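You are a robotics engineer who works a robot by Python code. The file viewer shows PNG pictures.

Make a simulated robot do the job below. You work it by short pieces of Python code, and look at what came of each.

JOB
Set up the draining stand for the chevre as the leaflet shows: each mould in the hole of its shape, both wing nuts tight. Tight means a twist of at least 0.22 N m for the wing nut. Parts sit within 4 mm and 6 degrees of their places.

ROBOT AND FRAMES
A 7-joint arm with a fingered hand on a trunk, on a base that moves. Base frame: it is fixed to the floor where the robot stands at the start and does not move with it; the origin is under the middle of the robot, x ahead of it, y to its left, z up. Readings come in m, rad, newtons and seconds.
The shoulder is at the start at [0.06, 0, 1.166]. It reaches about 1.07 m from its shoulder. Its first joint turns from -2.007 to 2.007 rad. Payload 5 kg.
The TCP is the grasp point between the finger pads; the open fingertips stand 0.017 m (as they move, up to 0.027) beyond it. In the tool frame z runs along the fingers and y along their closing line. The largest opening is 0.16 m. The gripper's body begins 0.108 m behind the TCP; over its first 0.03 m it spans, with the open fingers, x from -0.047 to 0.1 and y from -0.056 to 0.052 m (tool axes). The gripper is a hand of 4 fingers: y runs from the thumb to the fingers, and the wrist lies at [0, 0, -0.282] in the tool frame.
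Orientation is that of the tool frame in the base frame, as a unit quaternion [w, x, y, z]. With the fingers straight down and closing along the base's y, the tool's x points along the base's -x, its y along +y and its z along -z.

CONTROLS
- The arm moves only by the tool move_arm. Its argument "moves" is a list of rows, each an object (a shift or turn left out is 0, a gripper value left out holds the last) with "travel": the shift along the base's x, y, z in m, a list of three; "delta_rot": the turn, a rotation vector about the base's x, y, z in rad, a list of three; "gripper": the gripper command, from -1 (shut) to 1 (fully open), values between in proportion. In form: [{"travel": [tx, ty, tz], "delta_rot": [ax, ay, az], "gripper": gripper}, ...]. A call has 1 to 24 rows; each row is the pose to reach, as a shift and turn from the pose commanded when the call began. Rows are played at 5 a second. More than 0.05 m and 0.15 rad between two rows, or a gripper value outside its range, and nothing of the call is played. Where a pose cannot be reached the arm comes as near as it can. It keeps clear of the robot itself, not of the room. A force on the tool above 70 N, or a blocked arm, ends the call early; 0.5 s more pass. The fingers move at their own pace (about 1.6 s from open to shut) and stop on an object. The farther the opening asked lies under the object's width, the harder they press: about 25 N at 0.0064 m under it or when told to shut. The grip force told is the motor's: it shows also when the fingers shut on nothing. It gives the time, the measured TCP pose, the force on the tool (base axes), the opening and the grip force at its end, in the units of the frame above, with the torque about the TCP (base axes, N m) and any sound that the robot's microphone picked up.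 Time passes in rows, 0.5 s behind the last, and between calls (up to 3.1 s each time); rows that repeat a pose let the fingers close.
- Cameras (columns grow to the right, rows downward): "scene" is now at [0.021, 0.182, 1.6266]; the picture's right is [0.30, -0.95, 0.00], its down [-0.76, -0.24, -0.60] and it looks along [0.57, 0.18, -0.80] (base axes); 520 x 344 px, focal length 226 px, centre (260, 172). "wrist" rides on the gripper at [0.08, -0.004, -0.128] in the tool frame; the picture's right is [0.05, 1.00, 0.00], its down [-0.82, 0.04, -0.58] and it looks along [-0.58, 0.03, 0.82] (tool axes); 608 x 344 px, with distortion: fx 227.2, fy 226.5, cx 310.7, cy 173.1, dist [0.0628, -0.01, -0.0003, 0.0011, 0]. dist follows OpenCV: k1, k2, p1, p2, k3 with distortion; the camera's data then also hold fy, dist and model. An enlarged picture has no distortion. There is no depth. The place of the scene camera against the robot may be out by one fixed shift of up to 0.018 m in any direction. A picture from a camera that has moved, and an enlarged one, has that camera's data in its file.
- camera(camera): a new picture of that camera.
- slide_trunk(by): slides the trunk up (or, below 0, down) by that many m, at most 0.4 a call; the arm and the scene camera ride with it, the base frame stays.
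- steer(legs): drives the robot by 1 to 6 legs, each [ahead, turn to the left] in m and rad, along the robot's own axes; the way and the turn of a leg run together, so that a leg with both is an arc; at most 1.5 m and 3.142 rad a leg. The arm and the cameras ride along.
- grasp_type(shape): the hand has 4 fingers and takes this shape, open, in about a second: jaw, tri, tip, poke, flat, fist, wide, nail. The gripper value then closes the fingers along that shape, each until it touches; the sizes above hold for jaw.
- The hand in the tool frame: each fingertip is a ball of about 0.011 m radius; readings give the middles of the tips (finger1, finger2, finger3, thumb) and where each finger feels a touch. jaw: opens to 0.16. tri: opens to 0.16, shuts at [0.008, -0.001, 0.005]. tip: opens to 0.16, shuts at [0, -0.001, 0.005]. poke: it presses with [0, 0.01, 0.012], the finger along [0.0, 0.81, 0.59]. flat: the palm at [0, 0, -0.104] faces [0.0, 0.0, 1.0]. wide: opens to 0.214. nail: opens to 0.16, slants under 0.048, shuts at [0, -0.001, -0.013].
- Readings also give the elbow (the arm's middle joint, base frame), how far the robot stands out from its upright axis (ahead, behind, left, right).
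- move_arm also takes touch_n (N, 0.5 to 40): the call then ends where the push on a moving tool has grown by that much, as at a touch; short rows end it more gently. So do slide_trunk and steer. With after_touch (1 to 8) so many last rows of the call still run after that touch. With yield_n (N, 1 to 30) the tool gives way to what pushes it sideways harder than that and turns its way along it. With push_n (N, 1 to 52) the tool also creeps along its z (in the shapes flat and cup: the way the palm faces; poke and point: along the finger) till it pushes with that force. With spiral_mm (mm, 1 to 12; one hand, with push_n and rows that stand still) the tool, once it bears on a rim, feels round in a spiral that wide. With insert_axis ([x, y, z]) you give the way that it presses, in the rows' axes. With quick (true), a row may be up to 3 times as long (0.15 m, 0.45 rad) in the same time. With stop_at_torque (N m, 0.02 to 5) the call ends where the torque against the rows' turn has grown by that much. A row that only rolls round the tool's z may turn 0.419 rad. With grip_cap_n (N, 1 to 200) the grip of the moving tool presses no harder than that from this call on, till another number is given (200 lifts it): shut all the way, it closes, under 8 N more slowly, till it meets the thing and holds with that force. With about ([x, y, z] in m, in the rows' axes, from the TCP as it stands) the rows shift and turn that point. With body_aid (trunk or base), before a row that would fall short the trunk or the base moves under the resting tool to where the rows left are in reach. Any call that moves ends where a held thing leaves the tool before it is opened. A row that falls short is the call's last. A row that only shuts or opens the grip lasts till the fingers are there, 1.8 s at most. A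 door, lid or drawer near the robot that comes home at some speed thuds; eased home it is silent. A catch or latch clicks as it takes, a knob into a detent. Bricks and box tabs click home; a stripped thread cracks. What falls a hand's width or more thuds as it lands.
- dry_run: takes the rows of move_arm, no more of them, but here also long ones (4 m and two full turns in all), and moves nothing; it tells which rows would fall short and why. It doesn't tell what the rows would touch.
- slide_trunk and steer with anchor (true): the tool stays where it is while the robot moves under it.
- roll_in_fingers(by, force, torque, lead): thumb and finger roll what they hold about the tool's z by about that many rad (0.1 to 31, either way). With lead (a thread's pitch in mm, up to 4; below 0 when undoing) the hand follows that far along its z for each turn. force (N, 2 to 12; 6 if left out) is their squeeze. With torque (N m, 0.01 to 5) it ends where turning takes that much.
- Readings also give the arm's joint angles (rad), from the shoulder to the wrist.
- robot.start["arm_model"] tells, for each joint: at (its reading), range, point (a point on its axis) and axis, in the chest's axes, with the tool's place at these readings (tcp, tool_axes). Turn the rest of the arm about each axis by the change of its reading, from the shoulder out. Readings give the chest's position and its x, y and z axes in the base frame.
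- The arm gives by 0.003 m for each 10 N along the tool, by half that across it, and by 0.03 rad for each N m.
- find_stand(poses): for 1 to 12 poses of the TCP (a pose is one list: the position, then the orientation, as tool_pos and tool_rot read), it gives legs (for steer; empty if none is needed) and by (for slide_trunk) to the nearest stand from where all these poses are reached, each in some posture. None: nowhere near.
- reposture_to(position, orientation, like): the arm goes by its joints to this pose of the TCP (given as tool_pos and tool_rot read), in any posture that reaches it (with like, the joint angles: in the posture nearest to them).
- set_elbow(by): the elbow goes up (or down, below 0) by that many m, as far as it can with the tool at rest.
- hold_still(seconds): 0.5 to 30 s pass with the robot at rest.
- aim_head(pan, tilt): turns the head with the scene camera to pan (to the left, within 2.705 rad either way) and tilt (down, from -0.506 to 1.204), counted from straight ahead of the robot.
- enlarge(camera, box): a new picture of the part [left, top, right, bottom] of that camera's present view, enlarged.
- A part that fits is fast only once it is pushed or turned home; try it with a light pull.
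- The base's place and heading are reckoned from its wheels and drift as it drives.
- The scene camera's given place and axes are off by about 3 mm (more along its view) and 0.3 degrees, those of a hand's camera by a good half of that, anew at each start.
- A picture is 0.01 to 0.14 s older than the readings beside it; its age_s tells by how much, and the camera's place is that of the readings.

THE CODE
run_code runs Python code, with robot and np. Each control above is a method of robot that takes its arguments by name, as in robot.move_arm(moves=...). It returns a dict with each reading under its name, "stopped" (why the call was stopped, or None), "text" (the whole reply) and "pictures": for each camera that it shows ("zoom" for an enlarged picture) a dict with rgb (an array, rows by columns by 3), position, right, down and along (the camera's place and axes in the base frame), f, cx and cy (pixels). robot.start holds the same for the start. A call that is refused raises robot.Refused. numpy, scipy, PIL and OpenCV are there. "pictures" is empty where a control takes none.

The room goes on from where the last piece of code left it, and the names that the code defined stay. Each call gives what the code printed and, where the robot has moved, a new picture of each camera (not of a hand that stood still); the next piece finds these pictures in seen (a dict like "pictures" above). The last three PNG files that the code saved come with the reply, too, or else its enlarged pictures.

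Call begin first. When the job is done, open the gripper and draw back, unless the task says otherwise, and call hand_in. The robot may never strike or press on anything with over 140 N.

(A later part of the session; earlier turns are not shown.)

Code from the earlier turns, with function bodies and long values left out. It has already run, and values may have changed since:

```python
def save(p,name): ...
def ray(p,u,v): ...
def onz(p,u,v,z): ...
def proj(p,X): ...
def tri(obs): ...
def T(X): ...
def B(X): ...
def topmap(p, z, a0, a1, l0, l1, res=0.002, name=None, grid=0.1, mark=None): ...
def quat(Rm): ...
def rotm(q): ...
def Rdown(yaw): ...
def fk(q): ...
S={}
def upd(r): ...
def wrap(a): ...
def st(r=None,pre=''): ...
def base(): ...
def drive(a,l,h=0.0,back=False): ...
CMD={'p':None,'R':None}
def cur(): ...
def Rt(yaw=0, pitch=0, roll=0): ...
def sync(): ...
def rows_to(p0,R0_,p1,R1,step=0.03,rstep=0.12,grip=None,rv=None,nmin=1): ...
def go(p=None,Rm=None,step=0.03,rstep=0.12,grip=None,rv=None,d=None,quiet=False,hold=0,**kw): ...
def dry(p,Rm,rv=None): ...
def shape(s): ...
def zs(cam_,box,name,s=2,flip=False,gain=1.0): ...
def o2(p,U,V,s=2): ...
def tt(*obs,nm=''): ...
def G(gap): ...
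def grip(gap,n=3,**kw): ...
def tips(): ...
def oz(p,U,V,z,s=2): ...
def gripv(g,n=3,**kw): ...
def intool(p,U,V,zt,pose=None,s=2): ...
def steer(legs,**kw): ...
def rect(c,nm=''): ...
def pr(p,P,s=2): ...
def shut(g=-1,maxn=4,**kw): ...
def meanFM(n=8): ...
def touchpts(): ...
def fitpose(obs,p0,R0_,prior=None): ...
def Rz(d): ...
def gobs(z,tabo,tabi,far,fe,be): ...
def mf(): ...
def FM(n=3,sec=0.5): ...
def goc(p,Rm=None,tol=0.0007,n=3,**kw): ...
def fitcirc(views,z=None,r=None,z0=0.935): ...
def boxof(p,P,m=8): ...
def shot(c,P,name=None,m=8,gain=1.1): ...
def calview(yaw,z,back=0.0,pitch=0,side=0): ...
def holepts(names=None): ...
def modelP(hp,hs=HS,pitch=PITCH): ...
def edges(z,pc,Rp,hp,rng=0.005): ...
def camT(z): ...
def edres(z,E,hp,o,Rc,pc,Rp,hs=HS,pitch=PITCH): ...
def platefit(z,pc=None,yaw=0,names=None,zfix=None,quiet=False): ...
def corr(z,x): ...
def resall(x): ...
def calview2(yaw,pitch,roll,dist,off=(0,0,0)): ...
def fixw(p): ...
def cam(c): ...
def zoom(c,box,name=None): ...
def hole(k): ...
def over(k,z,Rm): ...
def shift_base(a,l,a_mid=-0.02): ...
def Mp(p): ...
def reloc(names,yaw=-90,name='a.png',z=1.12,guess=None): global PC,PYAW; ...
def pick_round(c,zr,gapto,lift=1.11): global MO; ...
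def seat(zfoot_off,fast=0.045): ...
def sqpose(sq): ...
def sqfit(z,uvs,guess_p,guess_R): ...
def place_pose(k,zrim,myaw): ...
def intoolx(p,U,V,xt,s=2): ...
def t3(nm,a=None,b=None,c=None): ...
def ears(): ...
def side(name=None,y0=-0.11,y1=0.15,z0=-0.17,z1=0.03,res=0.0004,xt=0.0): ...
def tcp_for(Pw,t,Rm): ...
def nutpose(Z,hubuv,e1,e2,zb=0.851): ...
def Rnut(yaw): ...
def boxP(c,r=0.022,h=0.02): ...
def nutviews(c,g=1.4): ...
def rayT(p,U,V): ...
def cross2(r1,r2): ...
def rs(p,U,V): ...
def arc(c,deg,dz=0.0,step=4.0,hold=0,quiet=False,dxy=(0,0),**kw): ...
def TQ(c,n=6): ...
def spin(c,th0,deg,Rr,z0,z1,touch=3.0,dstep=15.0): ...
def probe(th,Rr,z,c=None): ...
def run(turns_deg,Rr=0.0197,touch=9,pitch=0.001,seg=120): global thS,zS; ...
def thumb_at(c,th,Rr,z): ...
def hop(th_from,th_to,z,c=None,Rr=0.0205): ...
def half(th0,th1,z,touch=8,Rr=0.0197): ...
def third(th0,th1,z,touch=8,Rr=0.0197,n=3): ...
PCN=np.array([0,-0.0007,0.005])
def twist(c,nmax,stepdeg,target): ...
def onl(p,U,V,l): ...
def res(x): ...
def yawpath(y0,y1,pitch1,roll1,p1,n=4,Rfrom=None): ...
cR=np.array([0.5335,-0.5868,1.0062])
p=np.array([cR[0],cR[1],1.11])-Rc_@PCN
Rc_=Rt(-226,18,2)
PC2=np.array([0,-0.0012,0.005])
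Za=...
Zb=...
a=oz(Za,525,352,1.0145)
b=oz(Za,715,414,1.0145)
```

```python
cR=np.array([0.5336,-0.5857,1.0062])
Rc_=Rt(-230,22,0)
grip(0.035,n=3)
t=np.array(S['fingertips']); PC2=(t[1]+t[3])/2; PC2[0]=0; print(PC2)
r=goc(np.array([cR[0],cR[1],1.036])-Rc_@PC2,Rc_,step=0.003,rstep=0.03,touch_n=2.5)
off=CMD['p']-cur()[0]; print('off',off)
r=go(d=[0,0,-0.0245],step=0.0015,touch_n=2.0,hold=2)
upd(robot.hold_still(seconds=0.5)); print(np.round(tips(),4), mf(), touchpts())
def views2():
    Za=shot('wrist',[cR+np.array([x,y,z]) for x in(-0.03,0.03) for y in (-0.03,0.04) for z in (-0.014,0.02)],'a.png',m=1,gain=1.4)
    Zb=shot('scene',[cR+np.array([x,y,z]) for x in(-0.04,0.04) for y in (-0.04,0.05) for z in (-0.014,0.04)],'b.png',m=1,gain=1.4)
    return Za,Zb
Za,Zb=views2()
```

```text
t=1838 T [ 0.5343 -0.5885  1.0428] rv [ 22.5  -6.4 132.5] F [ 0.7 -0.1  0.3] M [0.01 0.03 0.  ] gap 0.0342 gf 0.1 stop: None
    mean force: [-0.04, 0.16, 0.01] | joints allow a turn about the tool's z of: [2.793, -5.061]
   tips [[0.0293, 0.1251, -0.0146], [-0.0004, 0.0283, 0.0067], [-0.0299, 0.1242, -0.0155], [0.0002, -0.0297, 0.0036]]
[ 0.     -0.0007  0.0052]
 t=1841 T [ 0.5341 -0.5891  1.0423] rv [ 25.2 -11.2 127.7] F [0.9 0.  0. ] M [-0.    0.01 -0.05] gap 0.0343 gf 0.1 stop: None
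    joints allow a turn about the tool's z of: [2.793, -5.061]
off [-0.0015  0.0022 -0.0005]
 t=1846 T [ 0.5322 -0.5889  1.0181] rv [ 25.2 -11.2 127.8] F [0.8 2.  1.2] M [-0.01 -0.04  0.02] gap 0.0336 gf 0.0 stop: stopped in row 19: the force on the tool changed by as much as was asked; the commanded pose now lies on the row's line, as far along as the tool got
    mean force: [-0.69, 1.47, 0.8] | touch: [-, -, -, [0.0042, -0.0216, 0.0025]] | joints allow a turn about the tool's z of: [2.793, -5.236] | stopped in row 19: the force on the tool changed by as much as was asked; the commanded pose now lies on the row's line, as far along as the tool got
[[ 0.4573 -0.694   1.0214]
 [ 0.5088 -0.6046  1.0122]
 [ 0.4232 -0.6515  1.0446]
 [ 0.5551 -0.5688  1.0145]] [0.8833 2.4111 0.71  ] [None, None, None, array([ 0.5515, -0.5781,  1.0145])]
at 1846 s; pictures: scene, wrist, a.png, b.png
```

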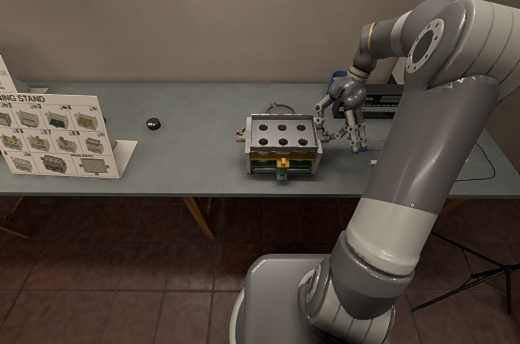

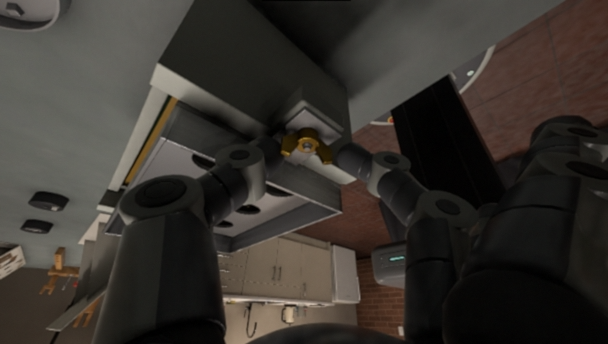

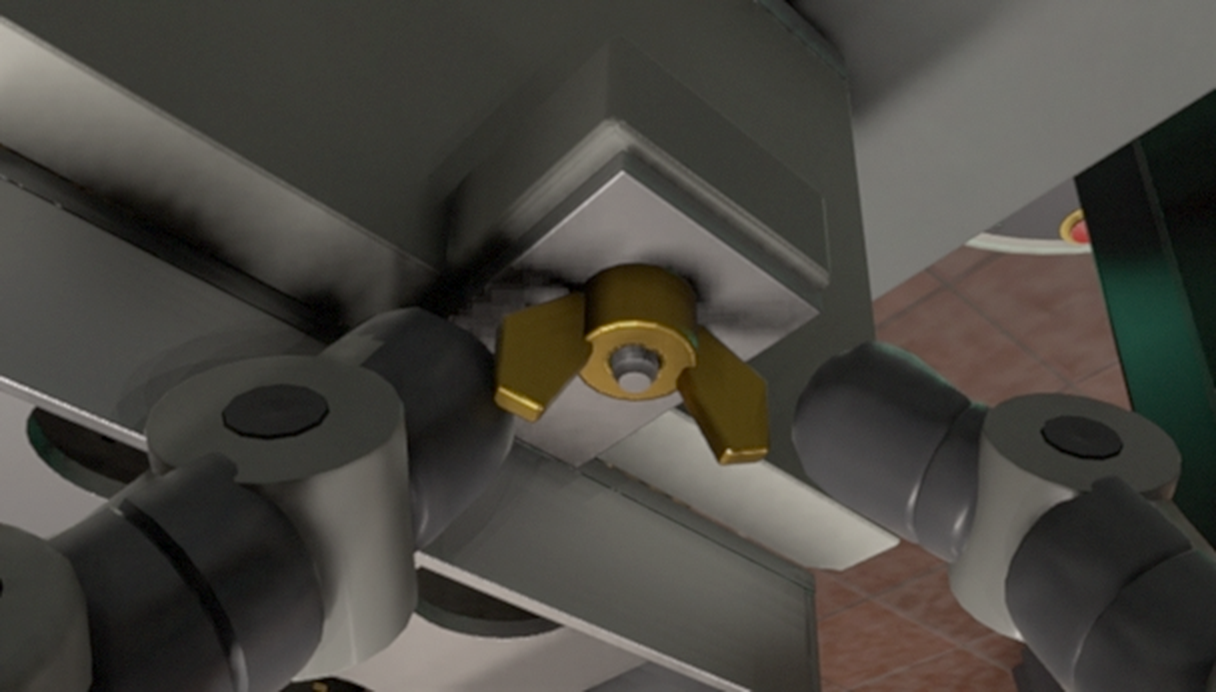

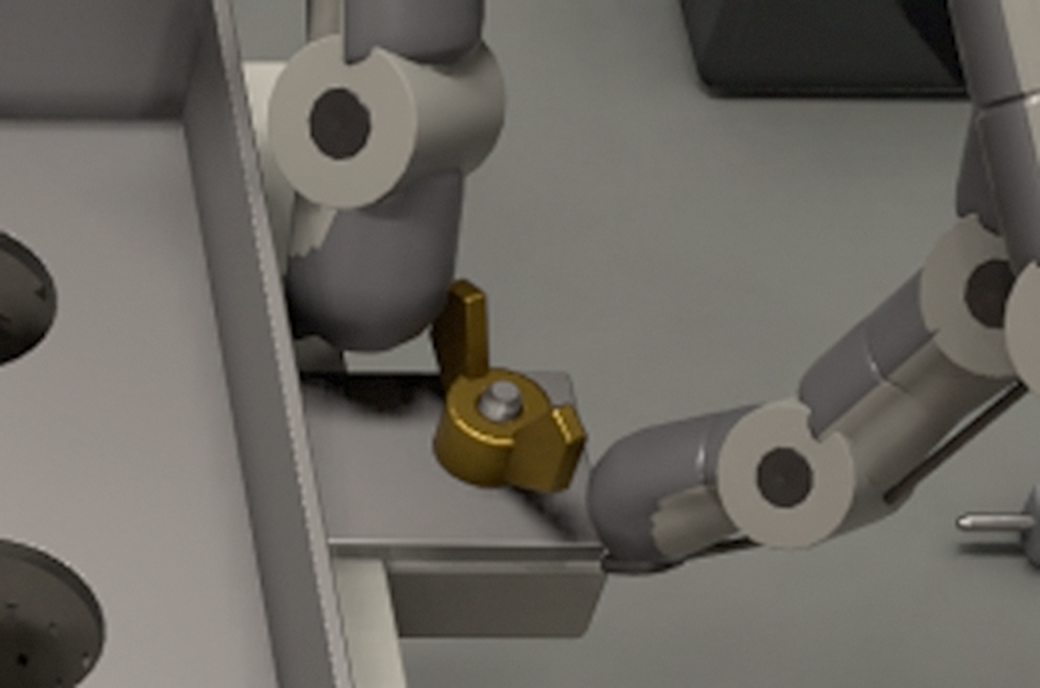

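```python
r=go(d=[0.0015,0.001,-0.002],step=0.0007,touch_n=3,hold=2); print(mf())
for g in (0.031,0.027):
    grip(g,n=4,grip_cap_n=12); print(np.round(tips(),4), touchpts()); TQ(cR,3)
Za,Zb=views2()
```

```text
t=1848 T [ 0.5348 -0.5864  1.0161] rv [ 25.3 -11.2 127.8] F [0.5 0.8 0.2] M [-0.01 -0.02  0.02] gap 0.0343 gf 0.0 stop: None
    mean force: [-1.07, 1.08, 0.77] | touch: [-, -, -, [0.0043, -0.0192, 0.0018]] | joints allow a turn about the tool's z of: [2.793, -5.236]
[-0.171   1.5106  0.77  ]
 t=1849 T [ 0.5348 -0.5864  1.0159] rv [ 25.3 -10.9 128. ] F [-0.7  0.3 -0.1] M [0.03 0.02 0.04] gap 0.0327 gf 7.0 stop: None
    mean force: [-0.95, 0.19, 0.04] | touch: [-, [-0.0028, 0.0171, 0.0063], -, [0.0051, -0.019, 0.0017]] | joints allow a turn about the tool's z of: [2.793, -5.236]
   tips [[0.0299, 0.1014, 0.0012], [0.0, 0.0256, 0.0063], [-0.0299, 0.102, 0.0013], [0.0, -0.028, 0.0037]]
[[ 0.4746 -0.6726  1.0047]
 [ 0.5136 -0.6011  1.0104]
 [ 0.4387 -0.6304  1.0271]
 [ 0.5553 -0.5674  1.0122]] [None, array([ 0.5185, -0.5937,  1.0113]), None, array([ 0.552 , -0.5774,  1.0122])]
F [-0.18  0.51  0.14] M [0.005 0.017 0.073] torque about stud 0.074
 t=1852 T [ 0.535  -0.5863  1.0159] rv [ 25.3 -10.9 128. ] F [-0.1  0.5  0.1] M [0.   0.   0.15] gap 0.0306 gf 12.1 stop: None
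    mean force: [-0.32, 0.45, 0.14] | touch: [-, [-0.0023, 0.0176, 0.0068], -, [0.0046, -0.0186, 0.0014]] | joints allow a turn about the tool's z of: [2.793, -5.236]
   tips [[0.0304, 0.0966, 0.0038], [-0.0004, 0.0242, 0.0056], [-0.0303, 0.0954, 0.0036], [-0.0001, -0.0272, 0.0044]]
[[ 0.4781 -0.669   1.002 ]
 [ 0.5149 -0.6     1.0111]
 [ 0.4431 -0.6251  1.025 ]
 [ 0.5547 -0.5675  1.0116]] [None, array([ 0.5185, -0.5941,  1.0107]), None, array([ 0.5516, -0.5772,  1.0127])]
F [-0.07  0.97  0.14] M [-0.003  0.007  0.14 ] torque about stud 0.141
at 1853 s; pictures: scene, wrist, a.png, b.png
```

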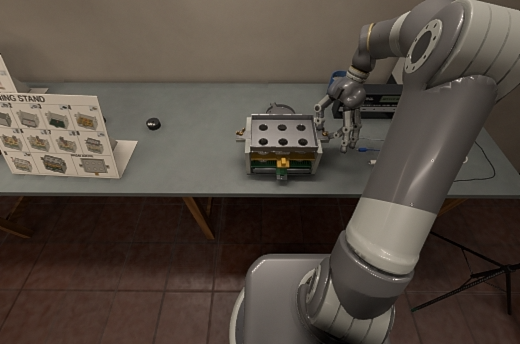

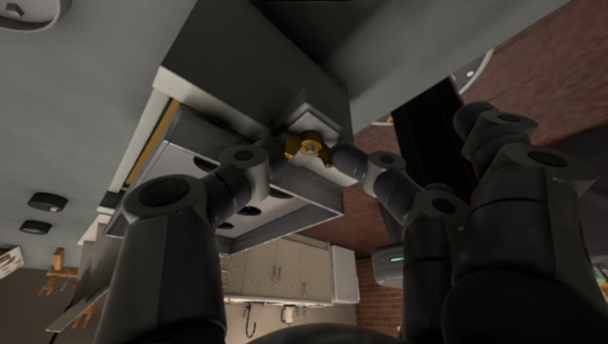

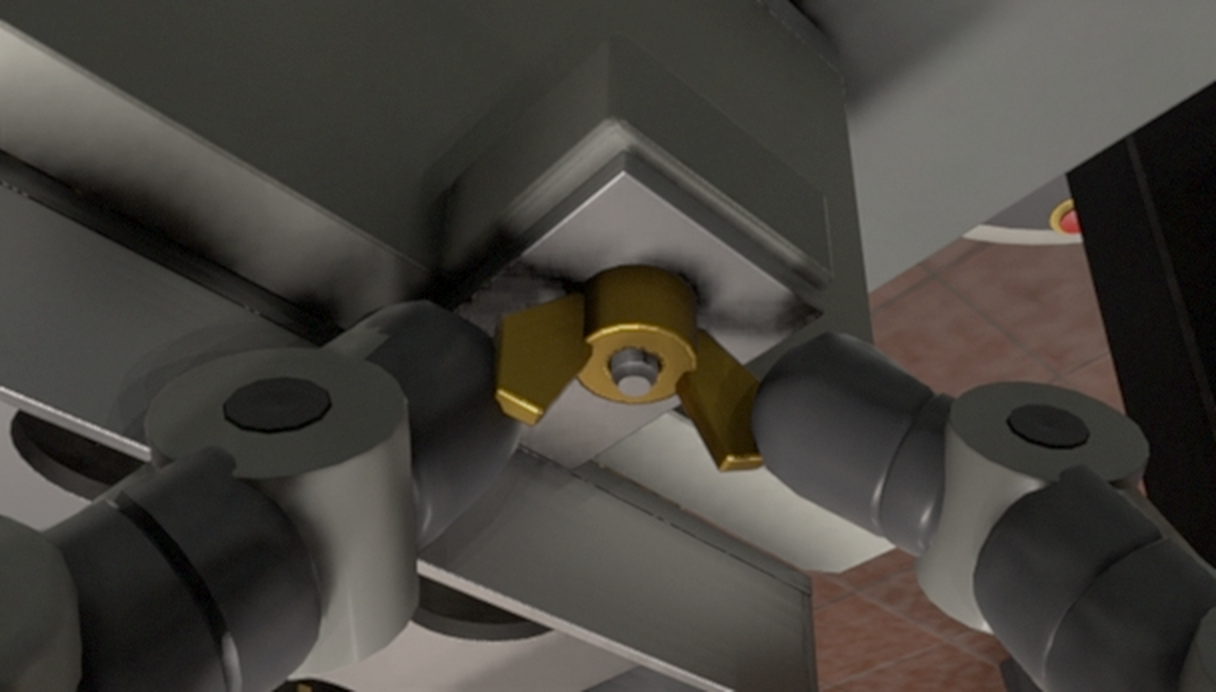

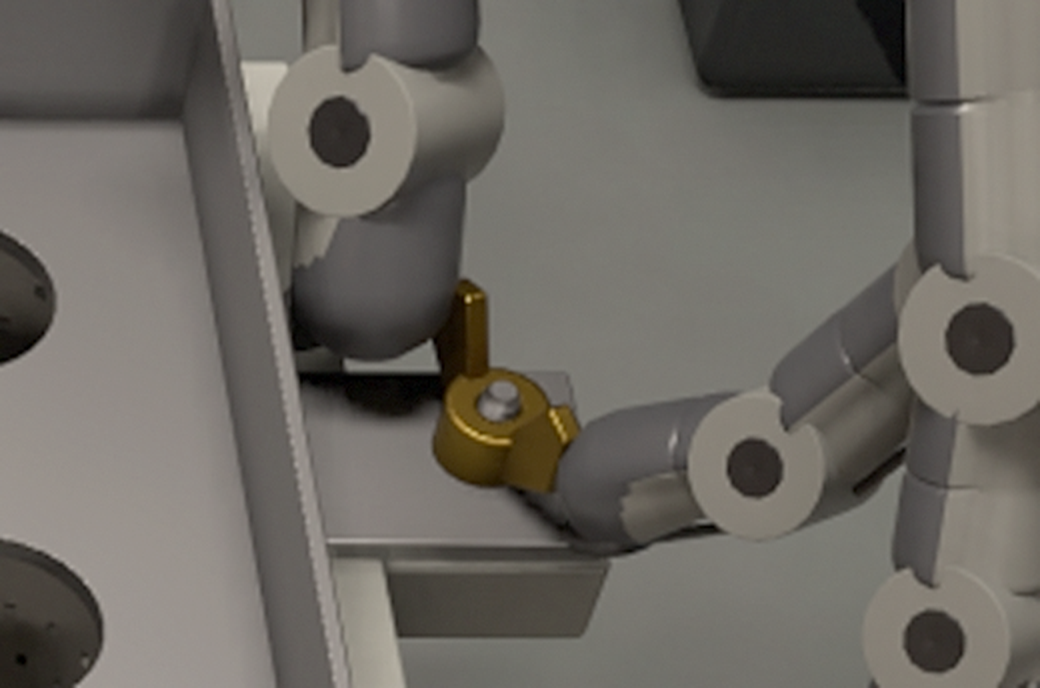

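```python
cT=np.array([0.5346,-0.5850,1.0062])
t=twist(cT,6,2.5,0.345)
print(np.round(tips(),4))
Za,Zb=views2()
```

```text
F [-0.18  0.2   0.89] M [ 0.021 -0.019  0.112] torque about stud 0.112
    line -142.5 None 0.0303 12.6 ['touch: [-, [-0.0023, 0.0161, 0.0075], -, [0.0051, -0.0188, 0.0021]]']
F [-0.21  0.39  0.26] M [-0.011 -0.007  0.136] torque about stud 0.136
    line -144.9 None 0.0303 11.4 ['touch: [-, [-0.002, 0.0159, 0.007], -, [0.0046, -0.0194, 0.0016]]']
F [1.82 2.08 0.44] M [-0.001 -0.012  0.132] torque about stud 0.135
    line -147.4 None 0.0303 11.9 ['touch: [-, [-0.0016, 0.016, 0.0067], -, [0.0046, -0.0192, 0.0013]]']
F [ 0.73 -0.31  0.37] M [-0.006 -0.001  0.16 ] torque about stud 0.161
    line -149.8 None 0.0303 12.0 ['touch: [-, [-0.0014, 0.0166, 0.0068], -, [0.0057, -0.0193, 0.0012]]']
F [2.   1.04 0.47] M [-0.005 -0.006  0.162] torque about stud 0.162
    line -152.4 None 0.0305 12.2 ['touch: [-, [-0.0013, 0.0154, 0.006], -, [0.0059, -0.019, 0.0009]]']
F [ 0.72 -0.08  0.06] M [-0.046  0.042  0.154] torque about stud 0.154
    line -154.5 None 0.0303 11.9 ['touch: [-, [-0.0021, 0.0161, 0.0075], -, [0.0059, -0.0181, 0.0012]]']
[[ 0.4607 -0.6494  1.0005]
 [ 0.5112 -0.5932  1.01  ]
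 [ 0.4358 -0.5986  1.023 ]
 [ 0.5574 -0.5732  1.0117]]
at 1877 s; pictures: scene, wrist, a.png, b.png
```

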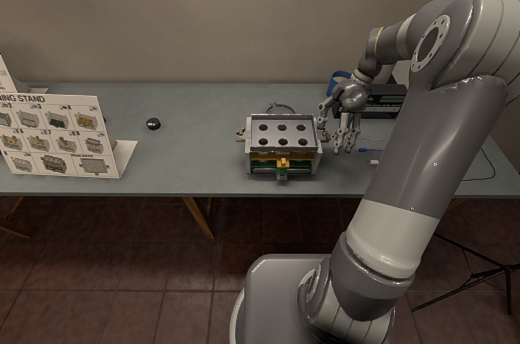

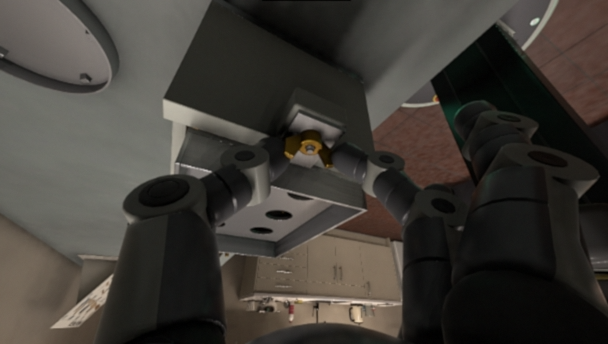

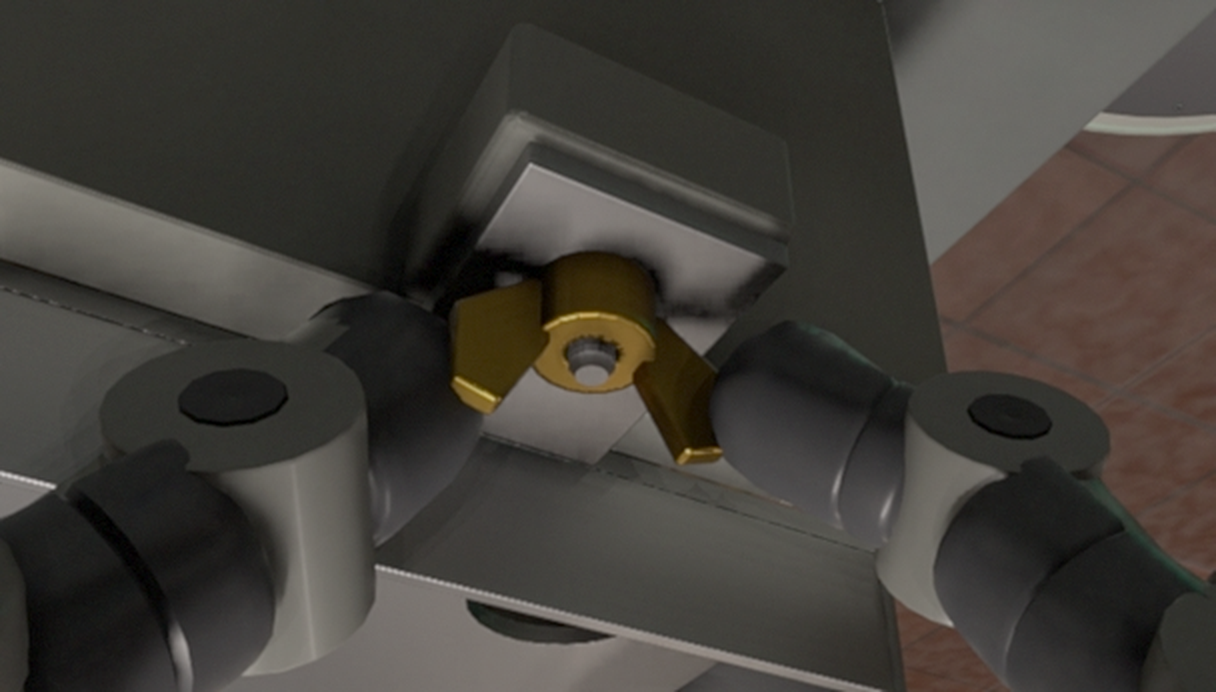

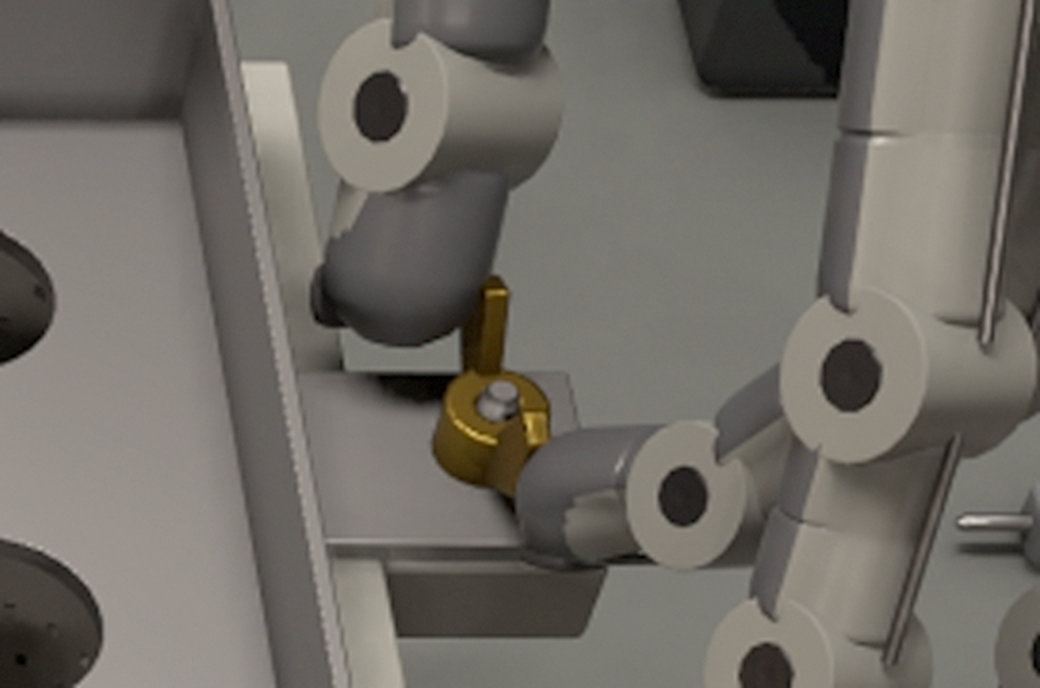

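```python
t=twist(cT,8,3.0,0.345)
print(np.round(tips(),4),S['joint angles'])
Za,Zb=views2()
```

```text
F [0.06 2.86 0.78] M [0.011 0.004 0.16 ] torque about stud 0.156
    line -157.8 None 0.0288 7.1 ['touch: [-, [-0.0018, 0.0163, 0.0068], -, [0.0063, -0.0192, 0.0003]]']
F [-0.31  0.36  0.59] M [-0.007  0.001  0.164] torque about stud 0.164
    line -160.9 None 0.029 8.6 ['touch: [-, [-0.0008, 0.0163, 0.0065], -, [0.0076, -0.0196, 0.0009]]']
F [-0.57  2.39  0.86] M [-0.001  0.018  0.2  ] torque about stud 0.197
    line -163.7 None 0.029 8.1 ['touch: [-, [-0.001, 0.0159, 0.0063], -, [0.0072, -0.0196, 0.0012]]']
F [-1.83  0.64 -1.89] M [-0.008  0.032  0.188] torque about stud 0.187
    line -166.6 None 0.029 7.8 ['touch: [-, [-0.0008, 0.0164, 0.0061], -, [0.0072, -0.0191, 0.0008]]']
F [-0.47  2.47  0.37] M [-0.01   0.01   0.206] torque about stud 0.202
    line -169.7 None 0.0289 8.2 ['touch: [-, [0.0003, 0.0164, 0.0054], -, [0.0078, -0.0193, 0.0003]]']
F [-0.24  3.12  0.13] M [ 0.003 -0.005  0.214] torque about stud 0.209
    line -172.6 None 0.0289 8.9 ['touch: [-, [0.0016, 0.0168, 0.0059], -, [0.0078, -0.0186, 0.0008]]']
F [-0.81  2.51  0.06] M [ 0.005 -0.007  0.186] torque about stud 0.183
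    line -175.6 None 0.0289 8.0 ['touch: [-, [0.0008, 0.0163, 0.005], -, [0.007, -0.02, 0.0006]]']
F [-0.17  4.25  0.48] M [0.02  0.01  0.148] torque about stud 0.142
    line -178.6 None 0.0289 7.2 ['touch: [-, [0.0017, 0.0155, 0.0054], -, [0.0064, -0.0196, 0.0004]]']
[[ 0.4392 -0.6116  1.0015]
 [ 0.5091 -0.5798  1.0101]
 [ 0.4375 -0.555   1.023 ]
 [ 0.5595 -0.5805  1.0111]] [0.403, 0.449, 0.089, 1.721, -0.024, 1.349, 2.246]
at 1910 s; pictures: scene, wrist, a.png, b.png
```

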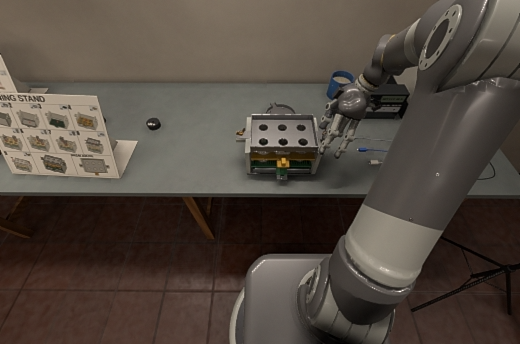

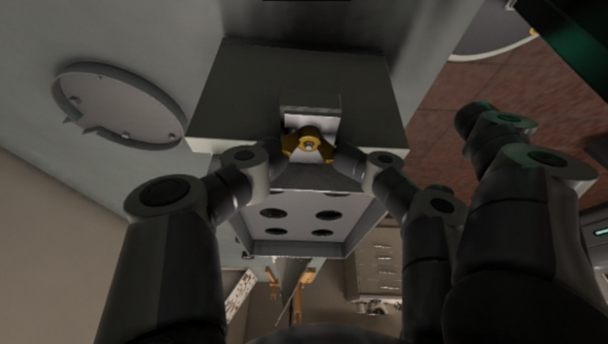

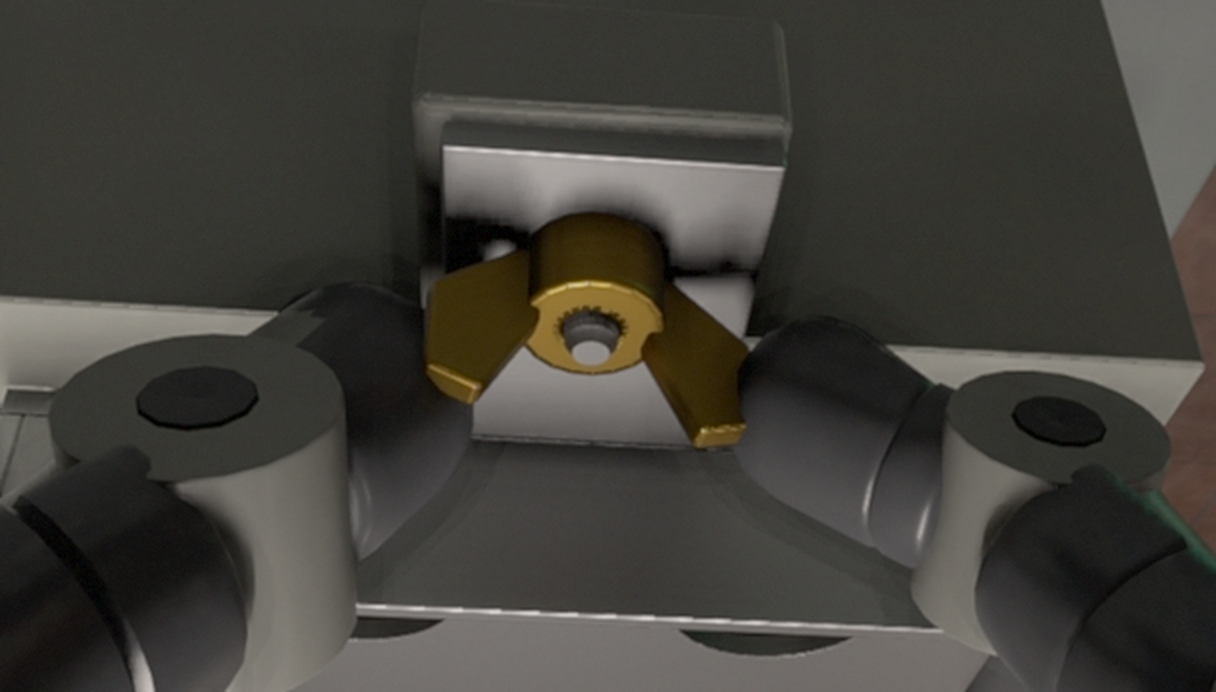

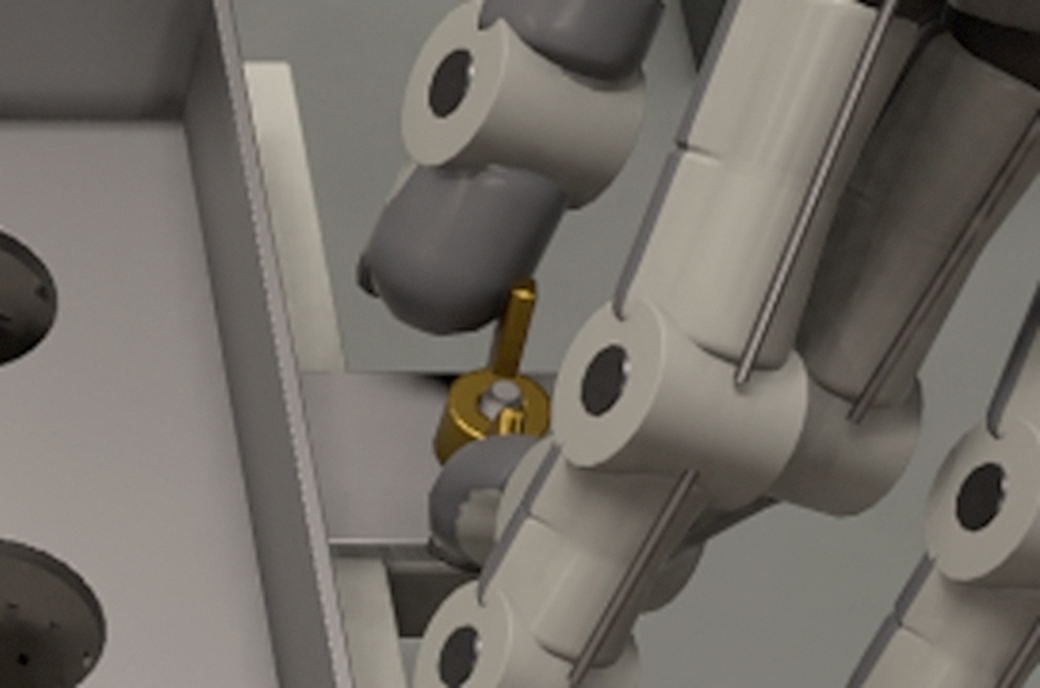

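```python
arc(cT,6,step=1.5,hold=1,quiet=True)
grip(0.038,n=4)
upd(robot.hold_still(seconds=0.5)); print(np.round(tips(),4), mf(), touchpts())
Za,Zb=views2()
```

```text
t=1914 T [ 0.5312 -0.5824  1.0162] rv [ 19.6 -16.3  95.4] F [-0.4  0.   0.2] M [ 0.01 -0.03 -0.02] gap 0.0382 gf 0.1 stop: None
    mean force: [-0.28, 0.15, 0.15] | joints allow a turn about the tool's z of: [2.269, -5.934]
   tips [[0.0301, 0.124, -0.0144], [-0.0002, 0.0295, 0.0061], [-0.0298, 0.1241, -0.0146], [0.0003, -0.0303, 0.0038]]
[[ 0.4123 -0.6303  1.0204]
 [ 0.5016 -0.5835  1.011 ]
 [ 0.4071 -0.5751  1.0426]
 [ 0.5611 -0.5776  1.0122]] [ 0.0554 -0.1074 -0.05  ] None
at 1915 s; pictures: scene, wrist, a.png, b.png
```

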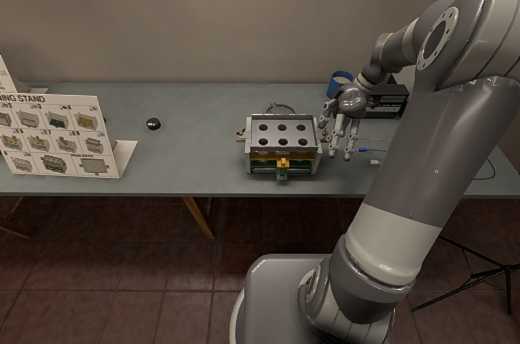

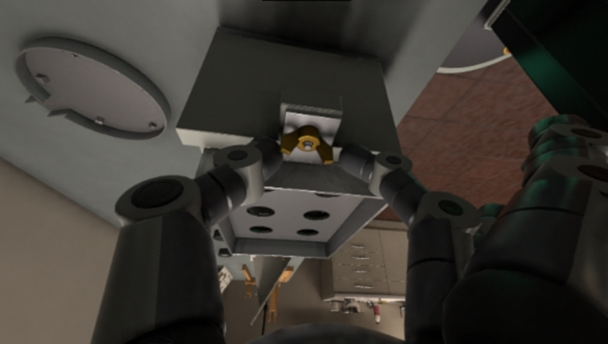

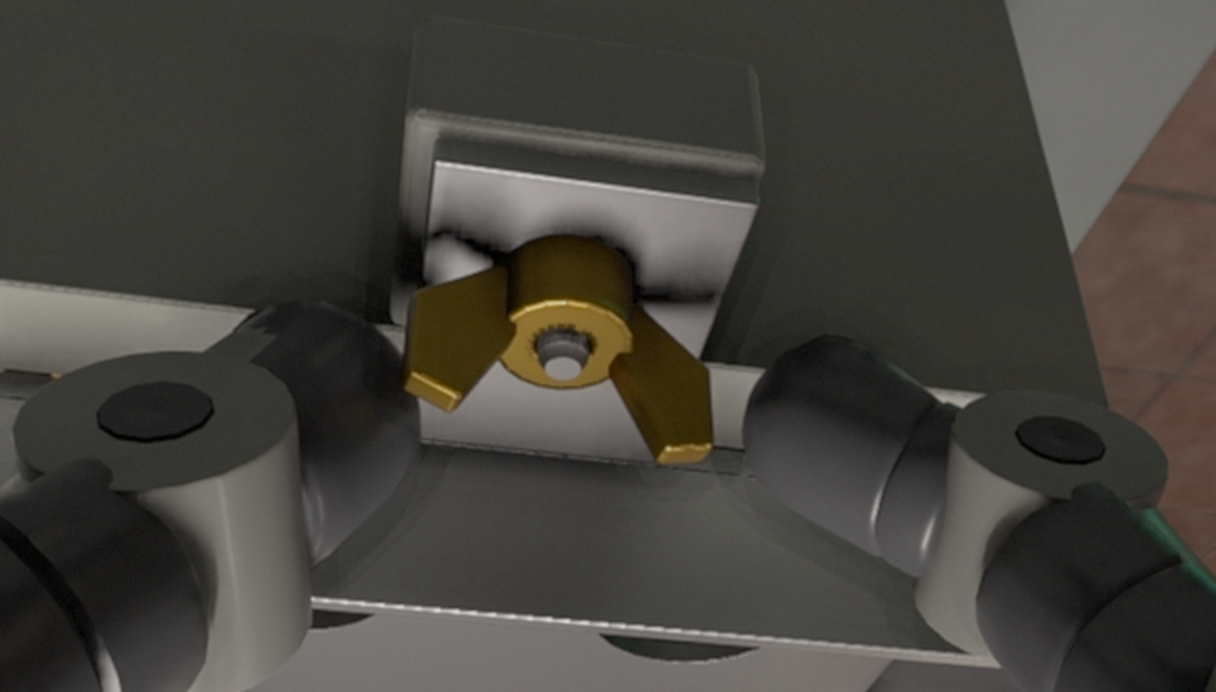

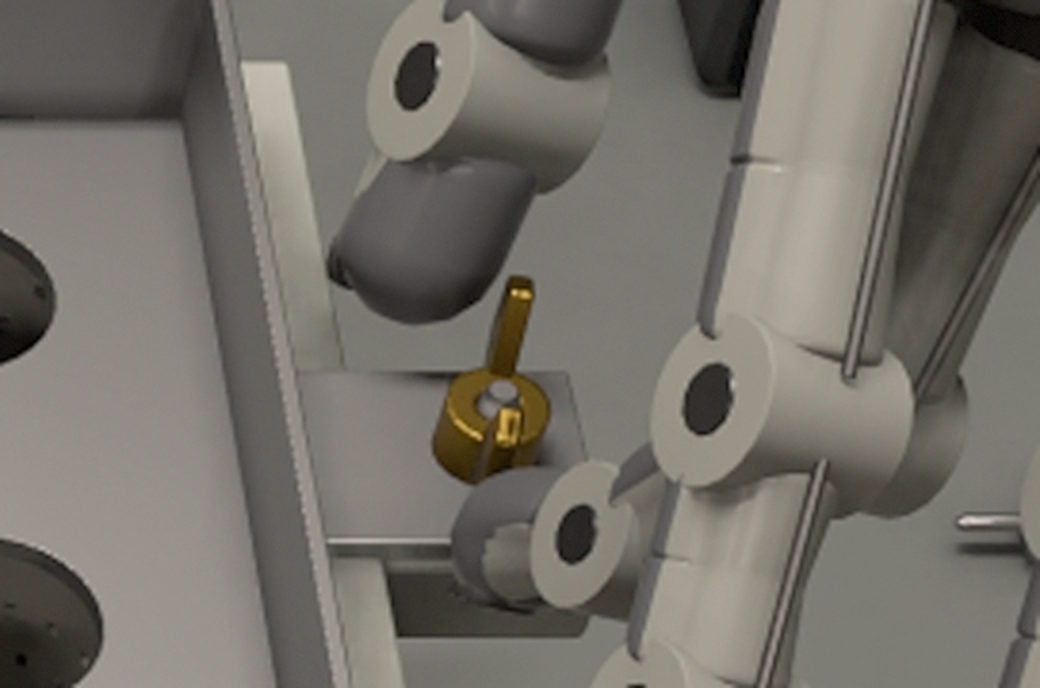

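```python
print(oz(Za,563,367,1.0062), oz(Za,565,345,1.0038)); 
a=oz(Za,414,382,1.0145); b=oz(Za,706,452,1.0145); print((a+b)/2,np.linalg.norm(a-b),np.degrees(np.arctan2(*(a-b)[[1,0]])))
print(intool(Za,563,367,1.0062) if False else '', 'ball mid',(tips()[1]+tips()[3])/2, CMD['p']-cur()[0])
```

```text
[ 0.5341 -0.5836  1.0062] [ 0.534  -0.5846  1.0038]
[ 0.5339 -0.5851  1.0145] 0.03401018143416282 -11.8966122134456
 ball mid [ 0.5313 -0.5805  1.0116] [ 0.0012 -0.0024  0.0003]
at 1915 s; pictures: none, as the robot has not moved
```

```python
cT=np.array([0.5340,-0.5852,1.0062])
def mid(): t=tips(); return (t[1]+t[3])/2
R1=Rt(-270+20,22,0)
r=go(np.array([cT[0],cT[1],1.0125])-R1@PC2,R1,step=0.001,rstep=0.03,touch_n=2.5,hold=1)
if not r['stopped']:
    grip(0.030,n=3)
    R1=Rt(-270+36,22,1)
    r=go(np.array([cT[0],cT[1],1.0125])-R1@PC2,R1,step=0.001,rstep=0.03,touch_n=2.5,hold=1)
if not r['stopped']:
    grip(0.020,n=4,grip_cap_n=18)
upd(robot.hold_still(seconds=0.5)); print(np.round(tips(),4), mid(), mf(), touchpts())
Za,Zb=views2()
```

```text
t=1917 T [ 0.5361 -0.5875  1.0163] rv [ 21.3 -14.7 108.6] F [ 0.1 -0.2 -0.1] M [ 0.02 -0.02  0.04] gap 0.0382 gf 0.1 stop: None
    joints allow a turn about the tool's z of: [2.443, -5.585]
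 t=1918 T [ 0.536  -0.5871  1.0163] rv [ 21.4 -14.7 108.3] F [-0.1 -0.3 -0.6] M [ 0.02 -0.    0.  ] gap 0.0297 gf 0.1 stop: None
    mean force: [-0.12, -0.36, -0.12] | joints allow a turn about the tool's z of: [2.443, -5.585]
   tips [[0.029, 0.1241, -0.0139], [-0.0002, 0.0253, 0.0059], [-0.0306, 0.1247, -0.0151], [0.0005, -0.0276, 0.004]]
 t=1921 T [ 0.5364 -0.5878  1.0159] rv [ 24.6 -11.4 124.3] F [ 0.4 -0.5  0.5] M [-0.03  0.02 -0.03] gap 0.0292 gf 0.0 stop: None
    joints allow a turn about the tool's z of: [2.793, -5.236]
 t=1922 T [ 0.5362 -0.5876  1.0158] rv [ 24.7 -11.4 124. ] F [-0.8  0.3  0.2] M [-0.01 -0.02  0.03] gap 0.0195 gf 0.1 stop: None
    mean force: [0.38, 0.08, 0.06] | joints allow a turn about the tool's z of: [2.793, -5.236]
   tips [[0.0297, 0.1243, -0.0155], [-0.0006, 0.0203, 0.0073], [-0.0306, 0.1247, -0.0151], [-0.0007, -0.0228, 0.0046]]
[[ 0.4554 -0.6877  1.0208]
 [ 0.5177 -0.5969  1.0096]
 [ 0.4223 -0.6425  1.0431]
 [ 0.5531 -0.5723  1.0115]] [ 0.5354 -0.5846  1.0105] [ 0.0158 -0.2545  0.01  ] None
at 1923 s; pictures: scene, wrist, a.png, b.png
```

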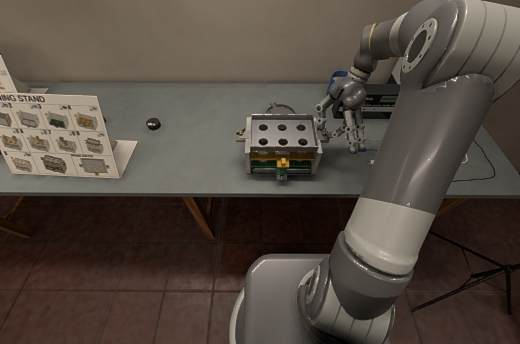

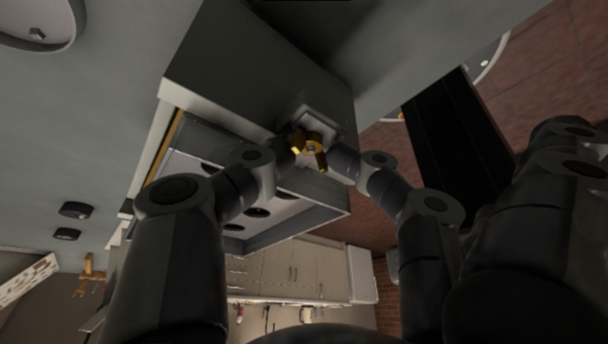

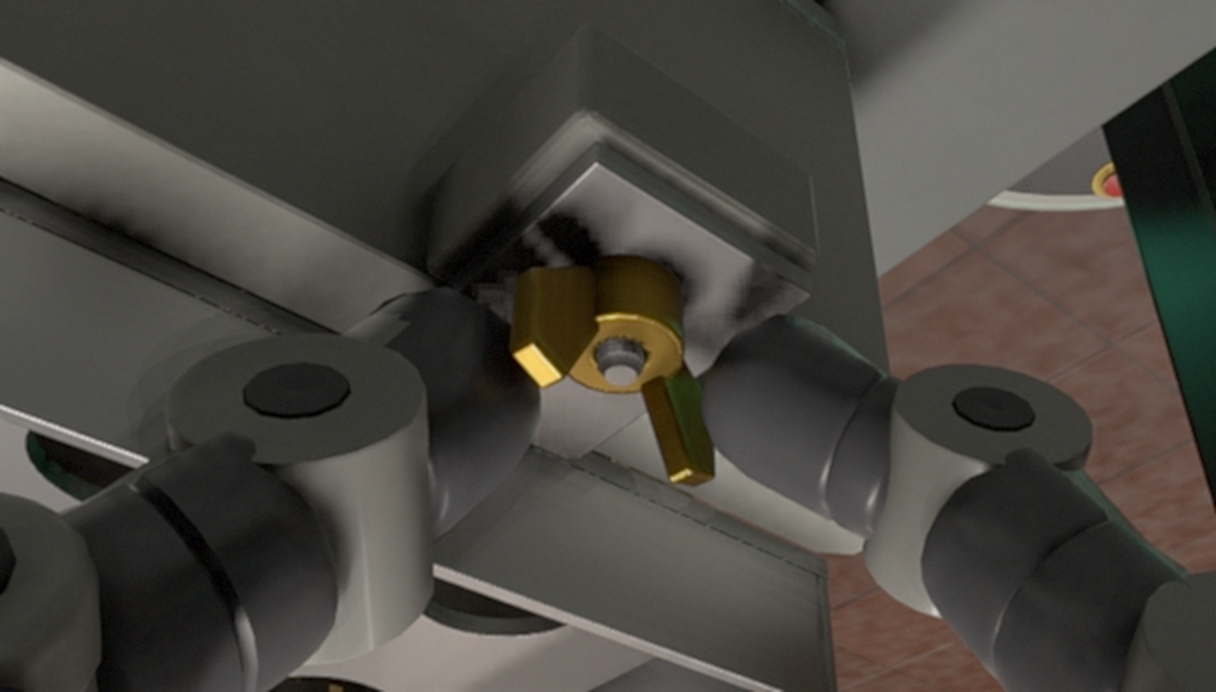

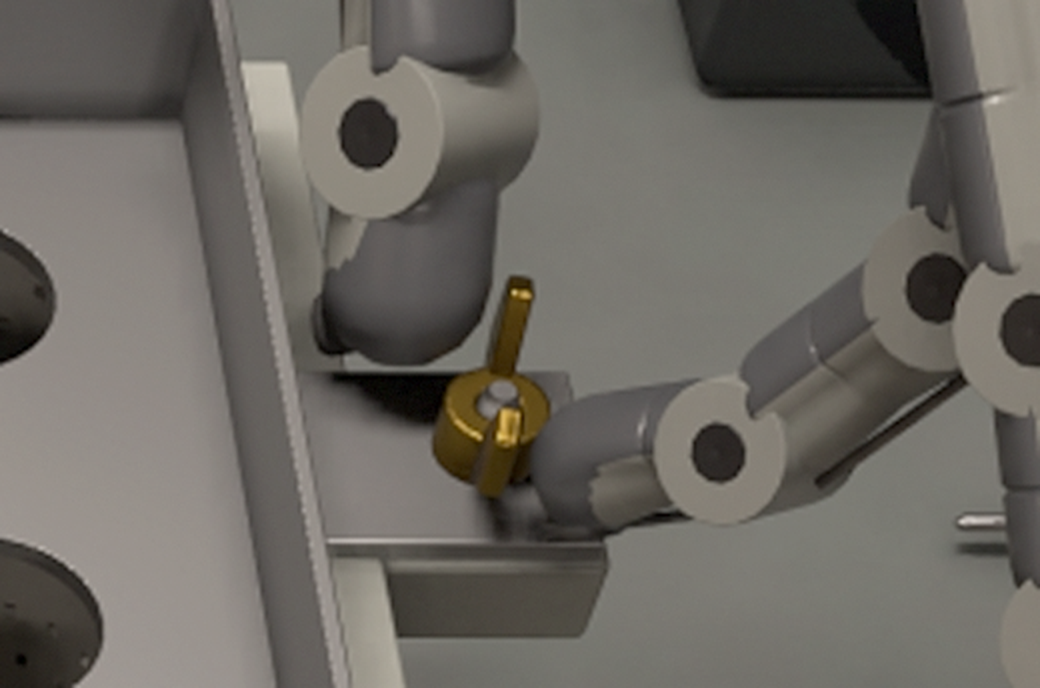

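```python
go(d=[-0.0007,-0.0003,0.001],step=0.001,quiet=True)
grip(0.015,n=4,grip_cap_n=18); print(touchpts()); TQ(cT,3)
t=twist(cT,8,3.0,0.345)
print(np.round(tips(),4),touchpts())
Za,Zb=views2()
```

```text
t=1925 T [ 0.5353 -0.5874  1.0172] rv [ 24.7 -11.4 124.2] F [ 0.4 -1.1 -0.2] M [-0.02  0.03  0.03] gap 0.0152 gf 1.2 stop: None
    mean force: [0.64, -0.47, -0.06] | touch: [-, [-0.0063, 0.0075, 0.0079], -, -] | joints allow a turn about the tool's z of: [2.793, -5.236]
   tips [[0.0297, 0.1134, -0.005], [0.0002, 0.0155, 0.0054], [-0.0304, 0.1127, -0.0061], [0.0003, -0.0194, 0.0039]]
[None, array([ 0.524 , -0.5848,  1.0124]), None, None]
F [-0.03 -0.03  0.13] M [ 0.005 -0.004 -0.017] torque about stud -0.017
F [-0.01 -0.01  0.1 ] M [-0.009  0.002  0.014] torque about stud 0.014
    line -143.9 stopped in row 1: the held thing left the tool; the commanded pose is now the measured one 0.0147 0.1 ['stopped in row 1: the held thing left the tool; the commanded pose is now the measured one']
[[ 0.4543 -0.6865  1.0207]
 [ 0.5202 -0.5947  1.0128]
 [ 0.4222 -0.642   1.0453]
 [ 0.5524 -0.5724  1.0131]] None
at 1929 s; pictures: scene, wrist, a.png, b.png
```

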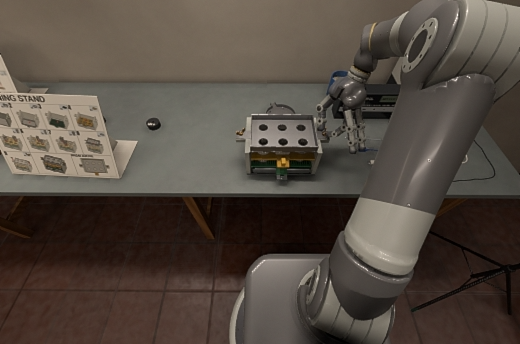

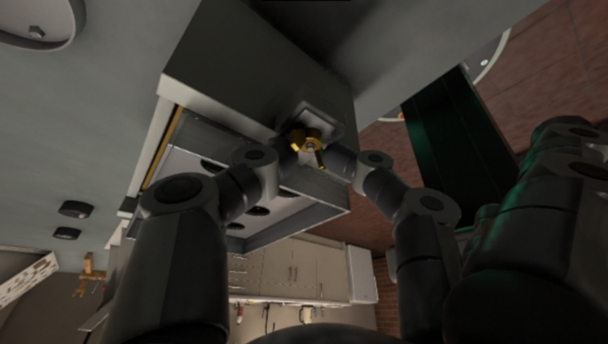

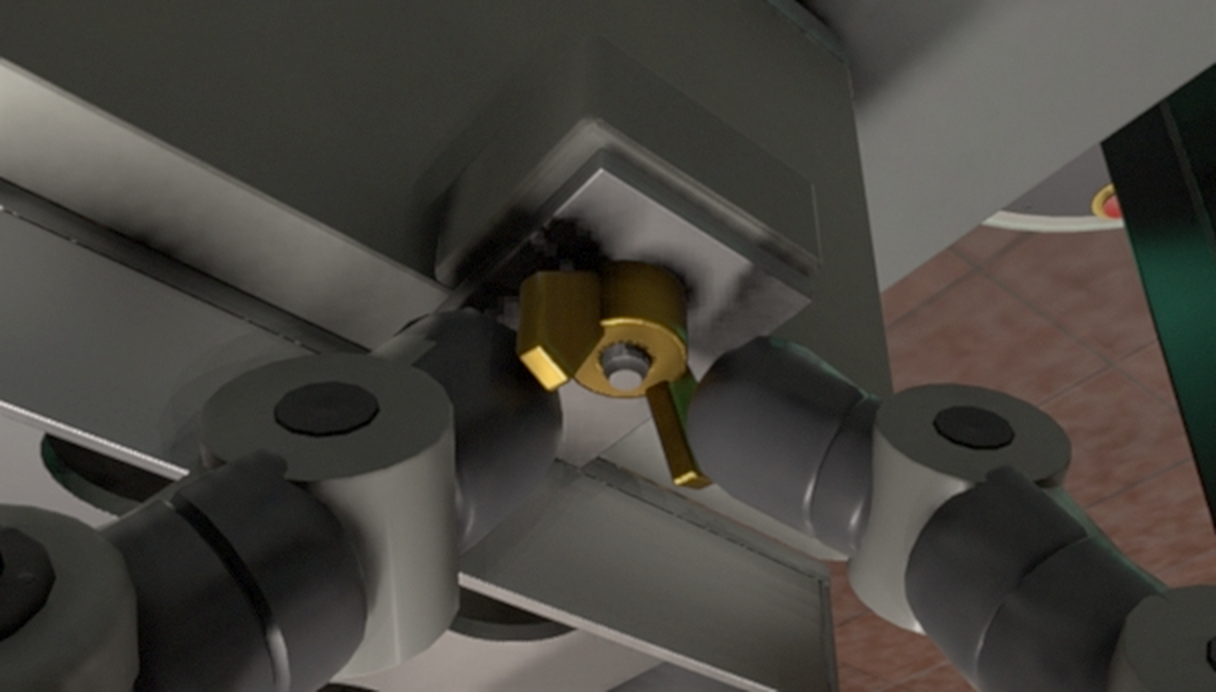

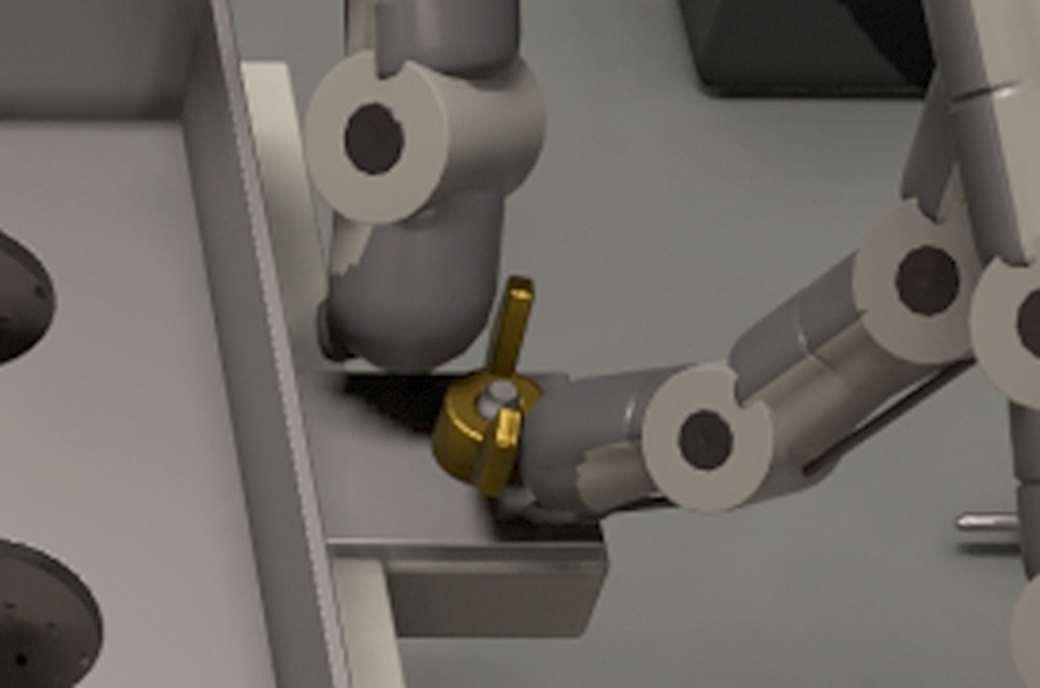

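```python
sync(); print(CMD['p'],mid())
go(d=[-0.0015,-0.0012,-0.0008],step=0.001,quiet=True,hold=1); print(mid(),touchpts())
t=twist(cT,8,3.0,0.345)
print(np.round(tips(),4),touchpts())
Za,Zb=views2()
```

```text
[ 0.5359 -0.586   1.0175] [ 0.5363 -0.5836  1.0129]
[ 0.5336 -0.5858  1.012 ] [None, None, None, array([ 0.5466, -0.586 ,  1.0125])]
Traceback (most recent call last):
  File "code249", line 3, in <module>
    t=twist(cT,8,3.0,0.345)
  File "code198", line 3, in twist
    F=mf(); dxy=np.clip(F[:2]*0.00012,-0.0005,0.0005)
                        ~^^^^
TypeError: 'NoneType' object is not subscriptable
at 1931 s; pictures: scene, wrist
```

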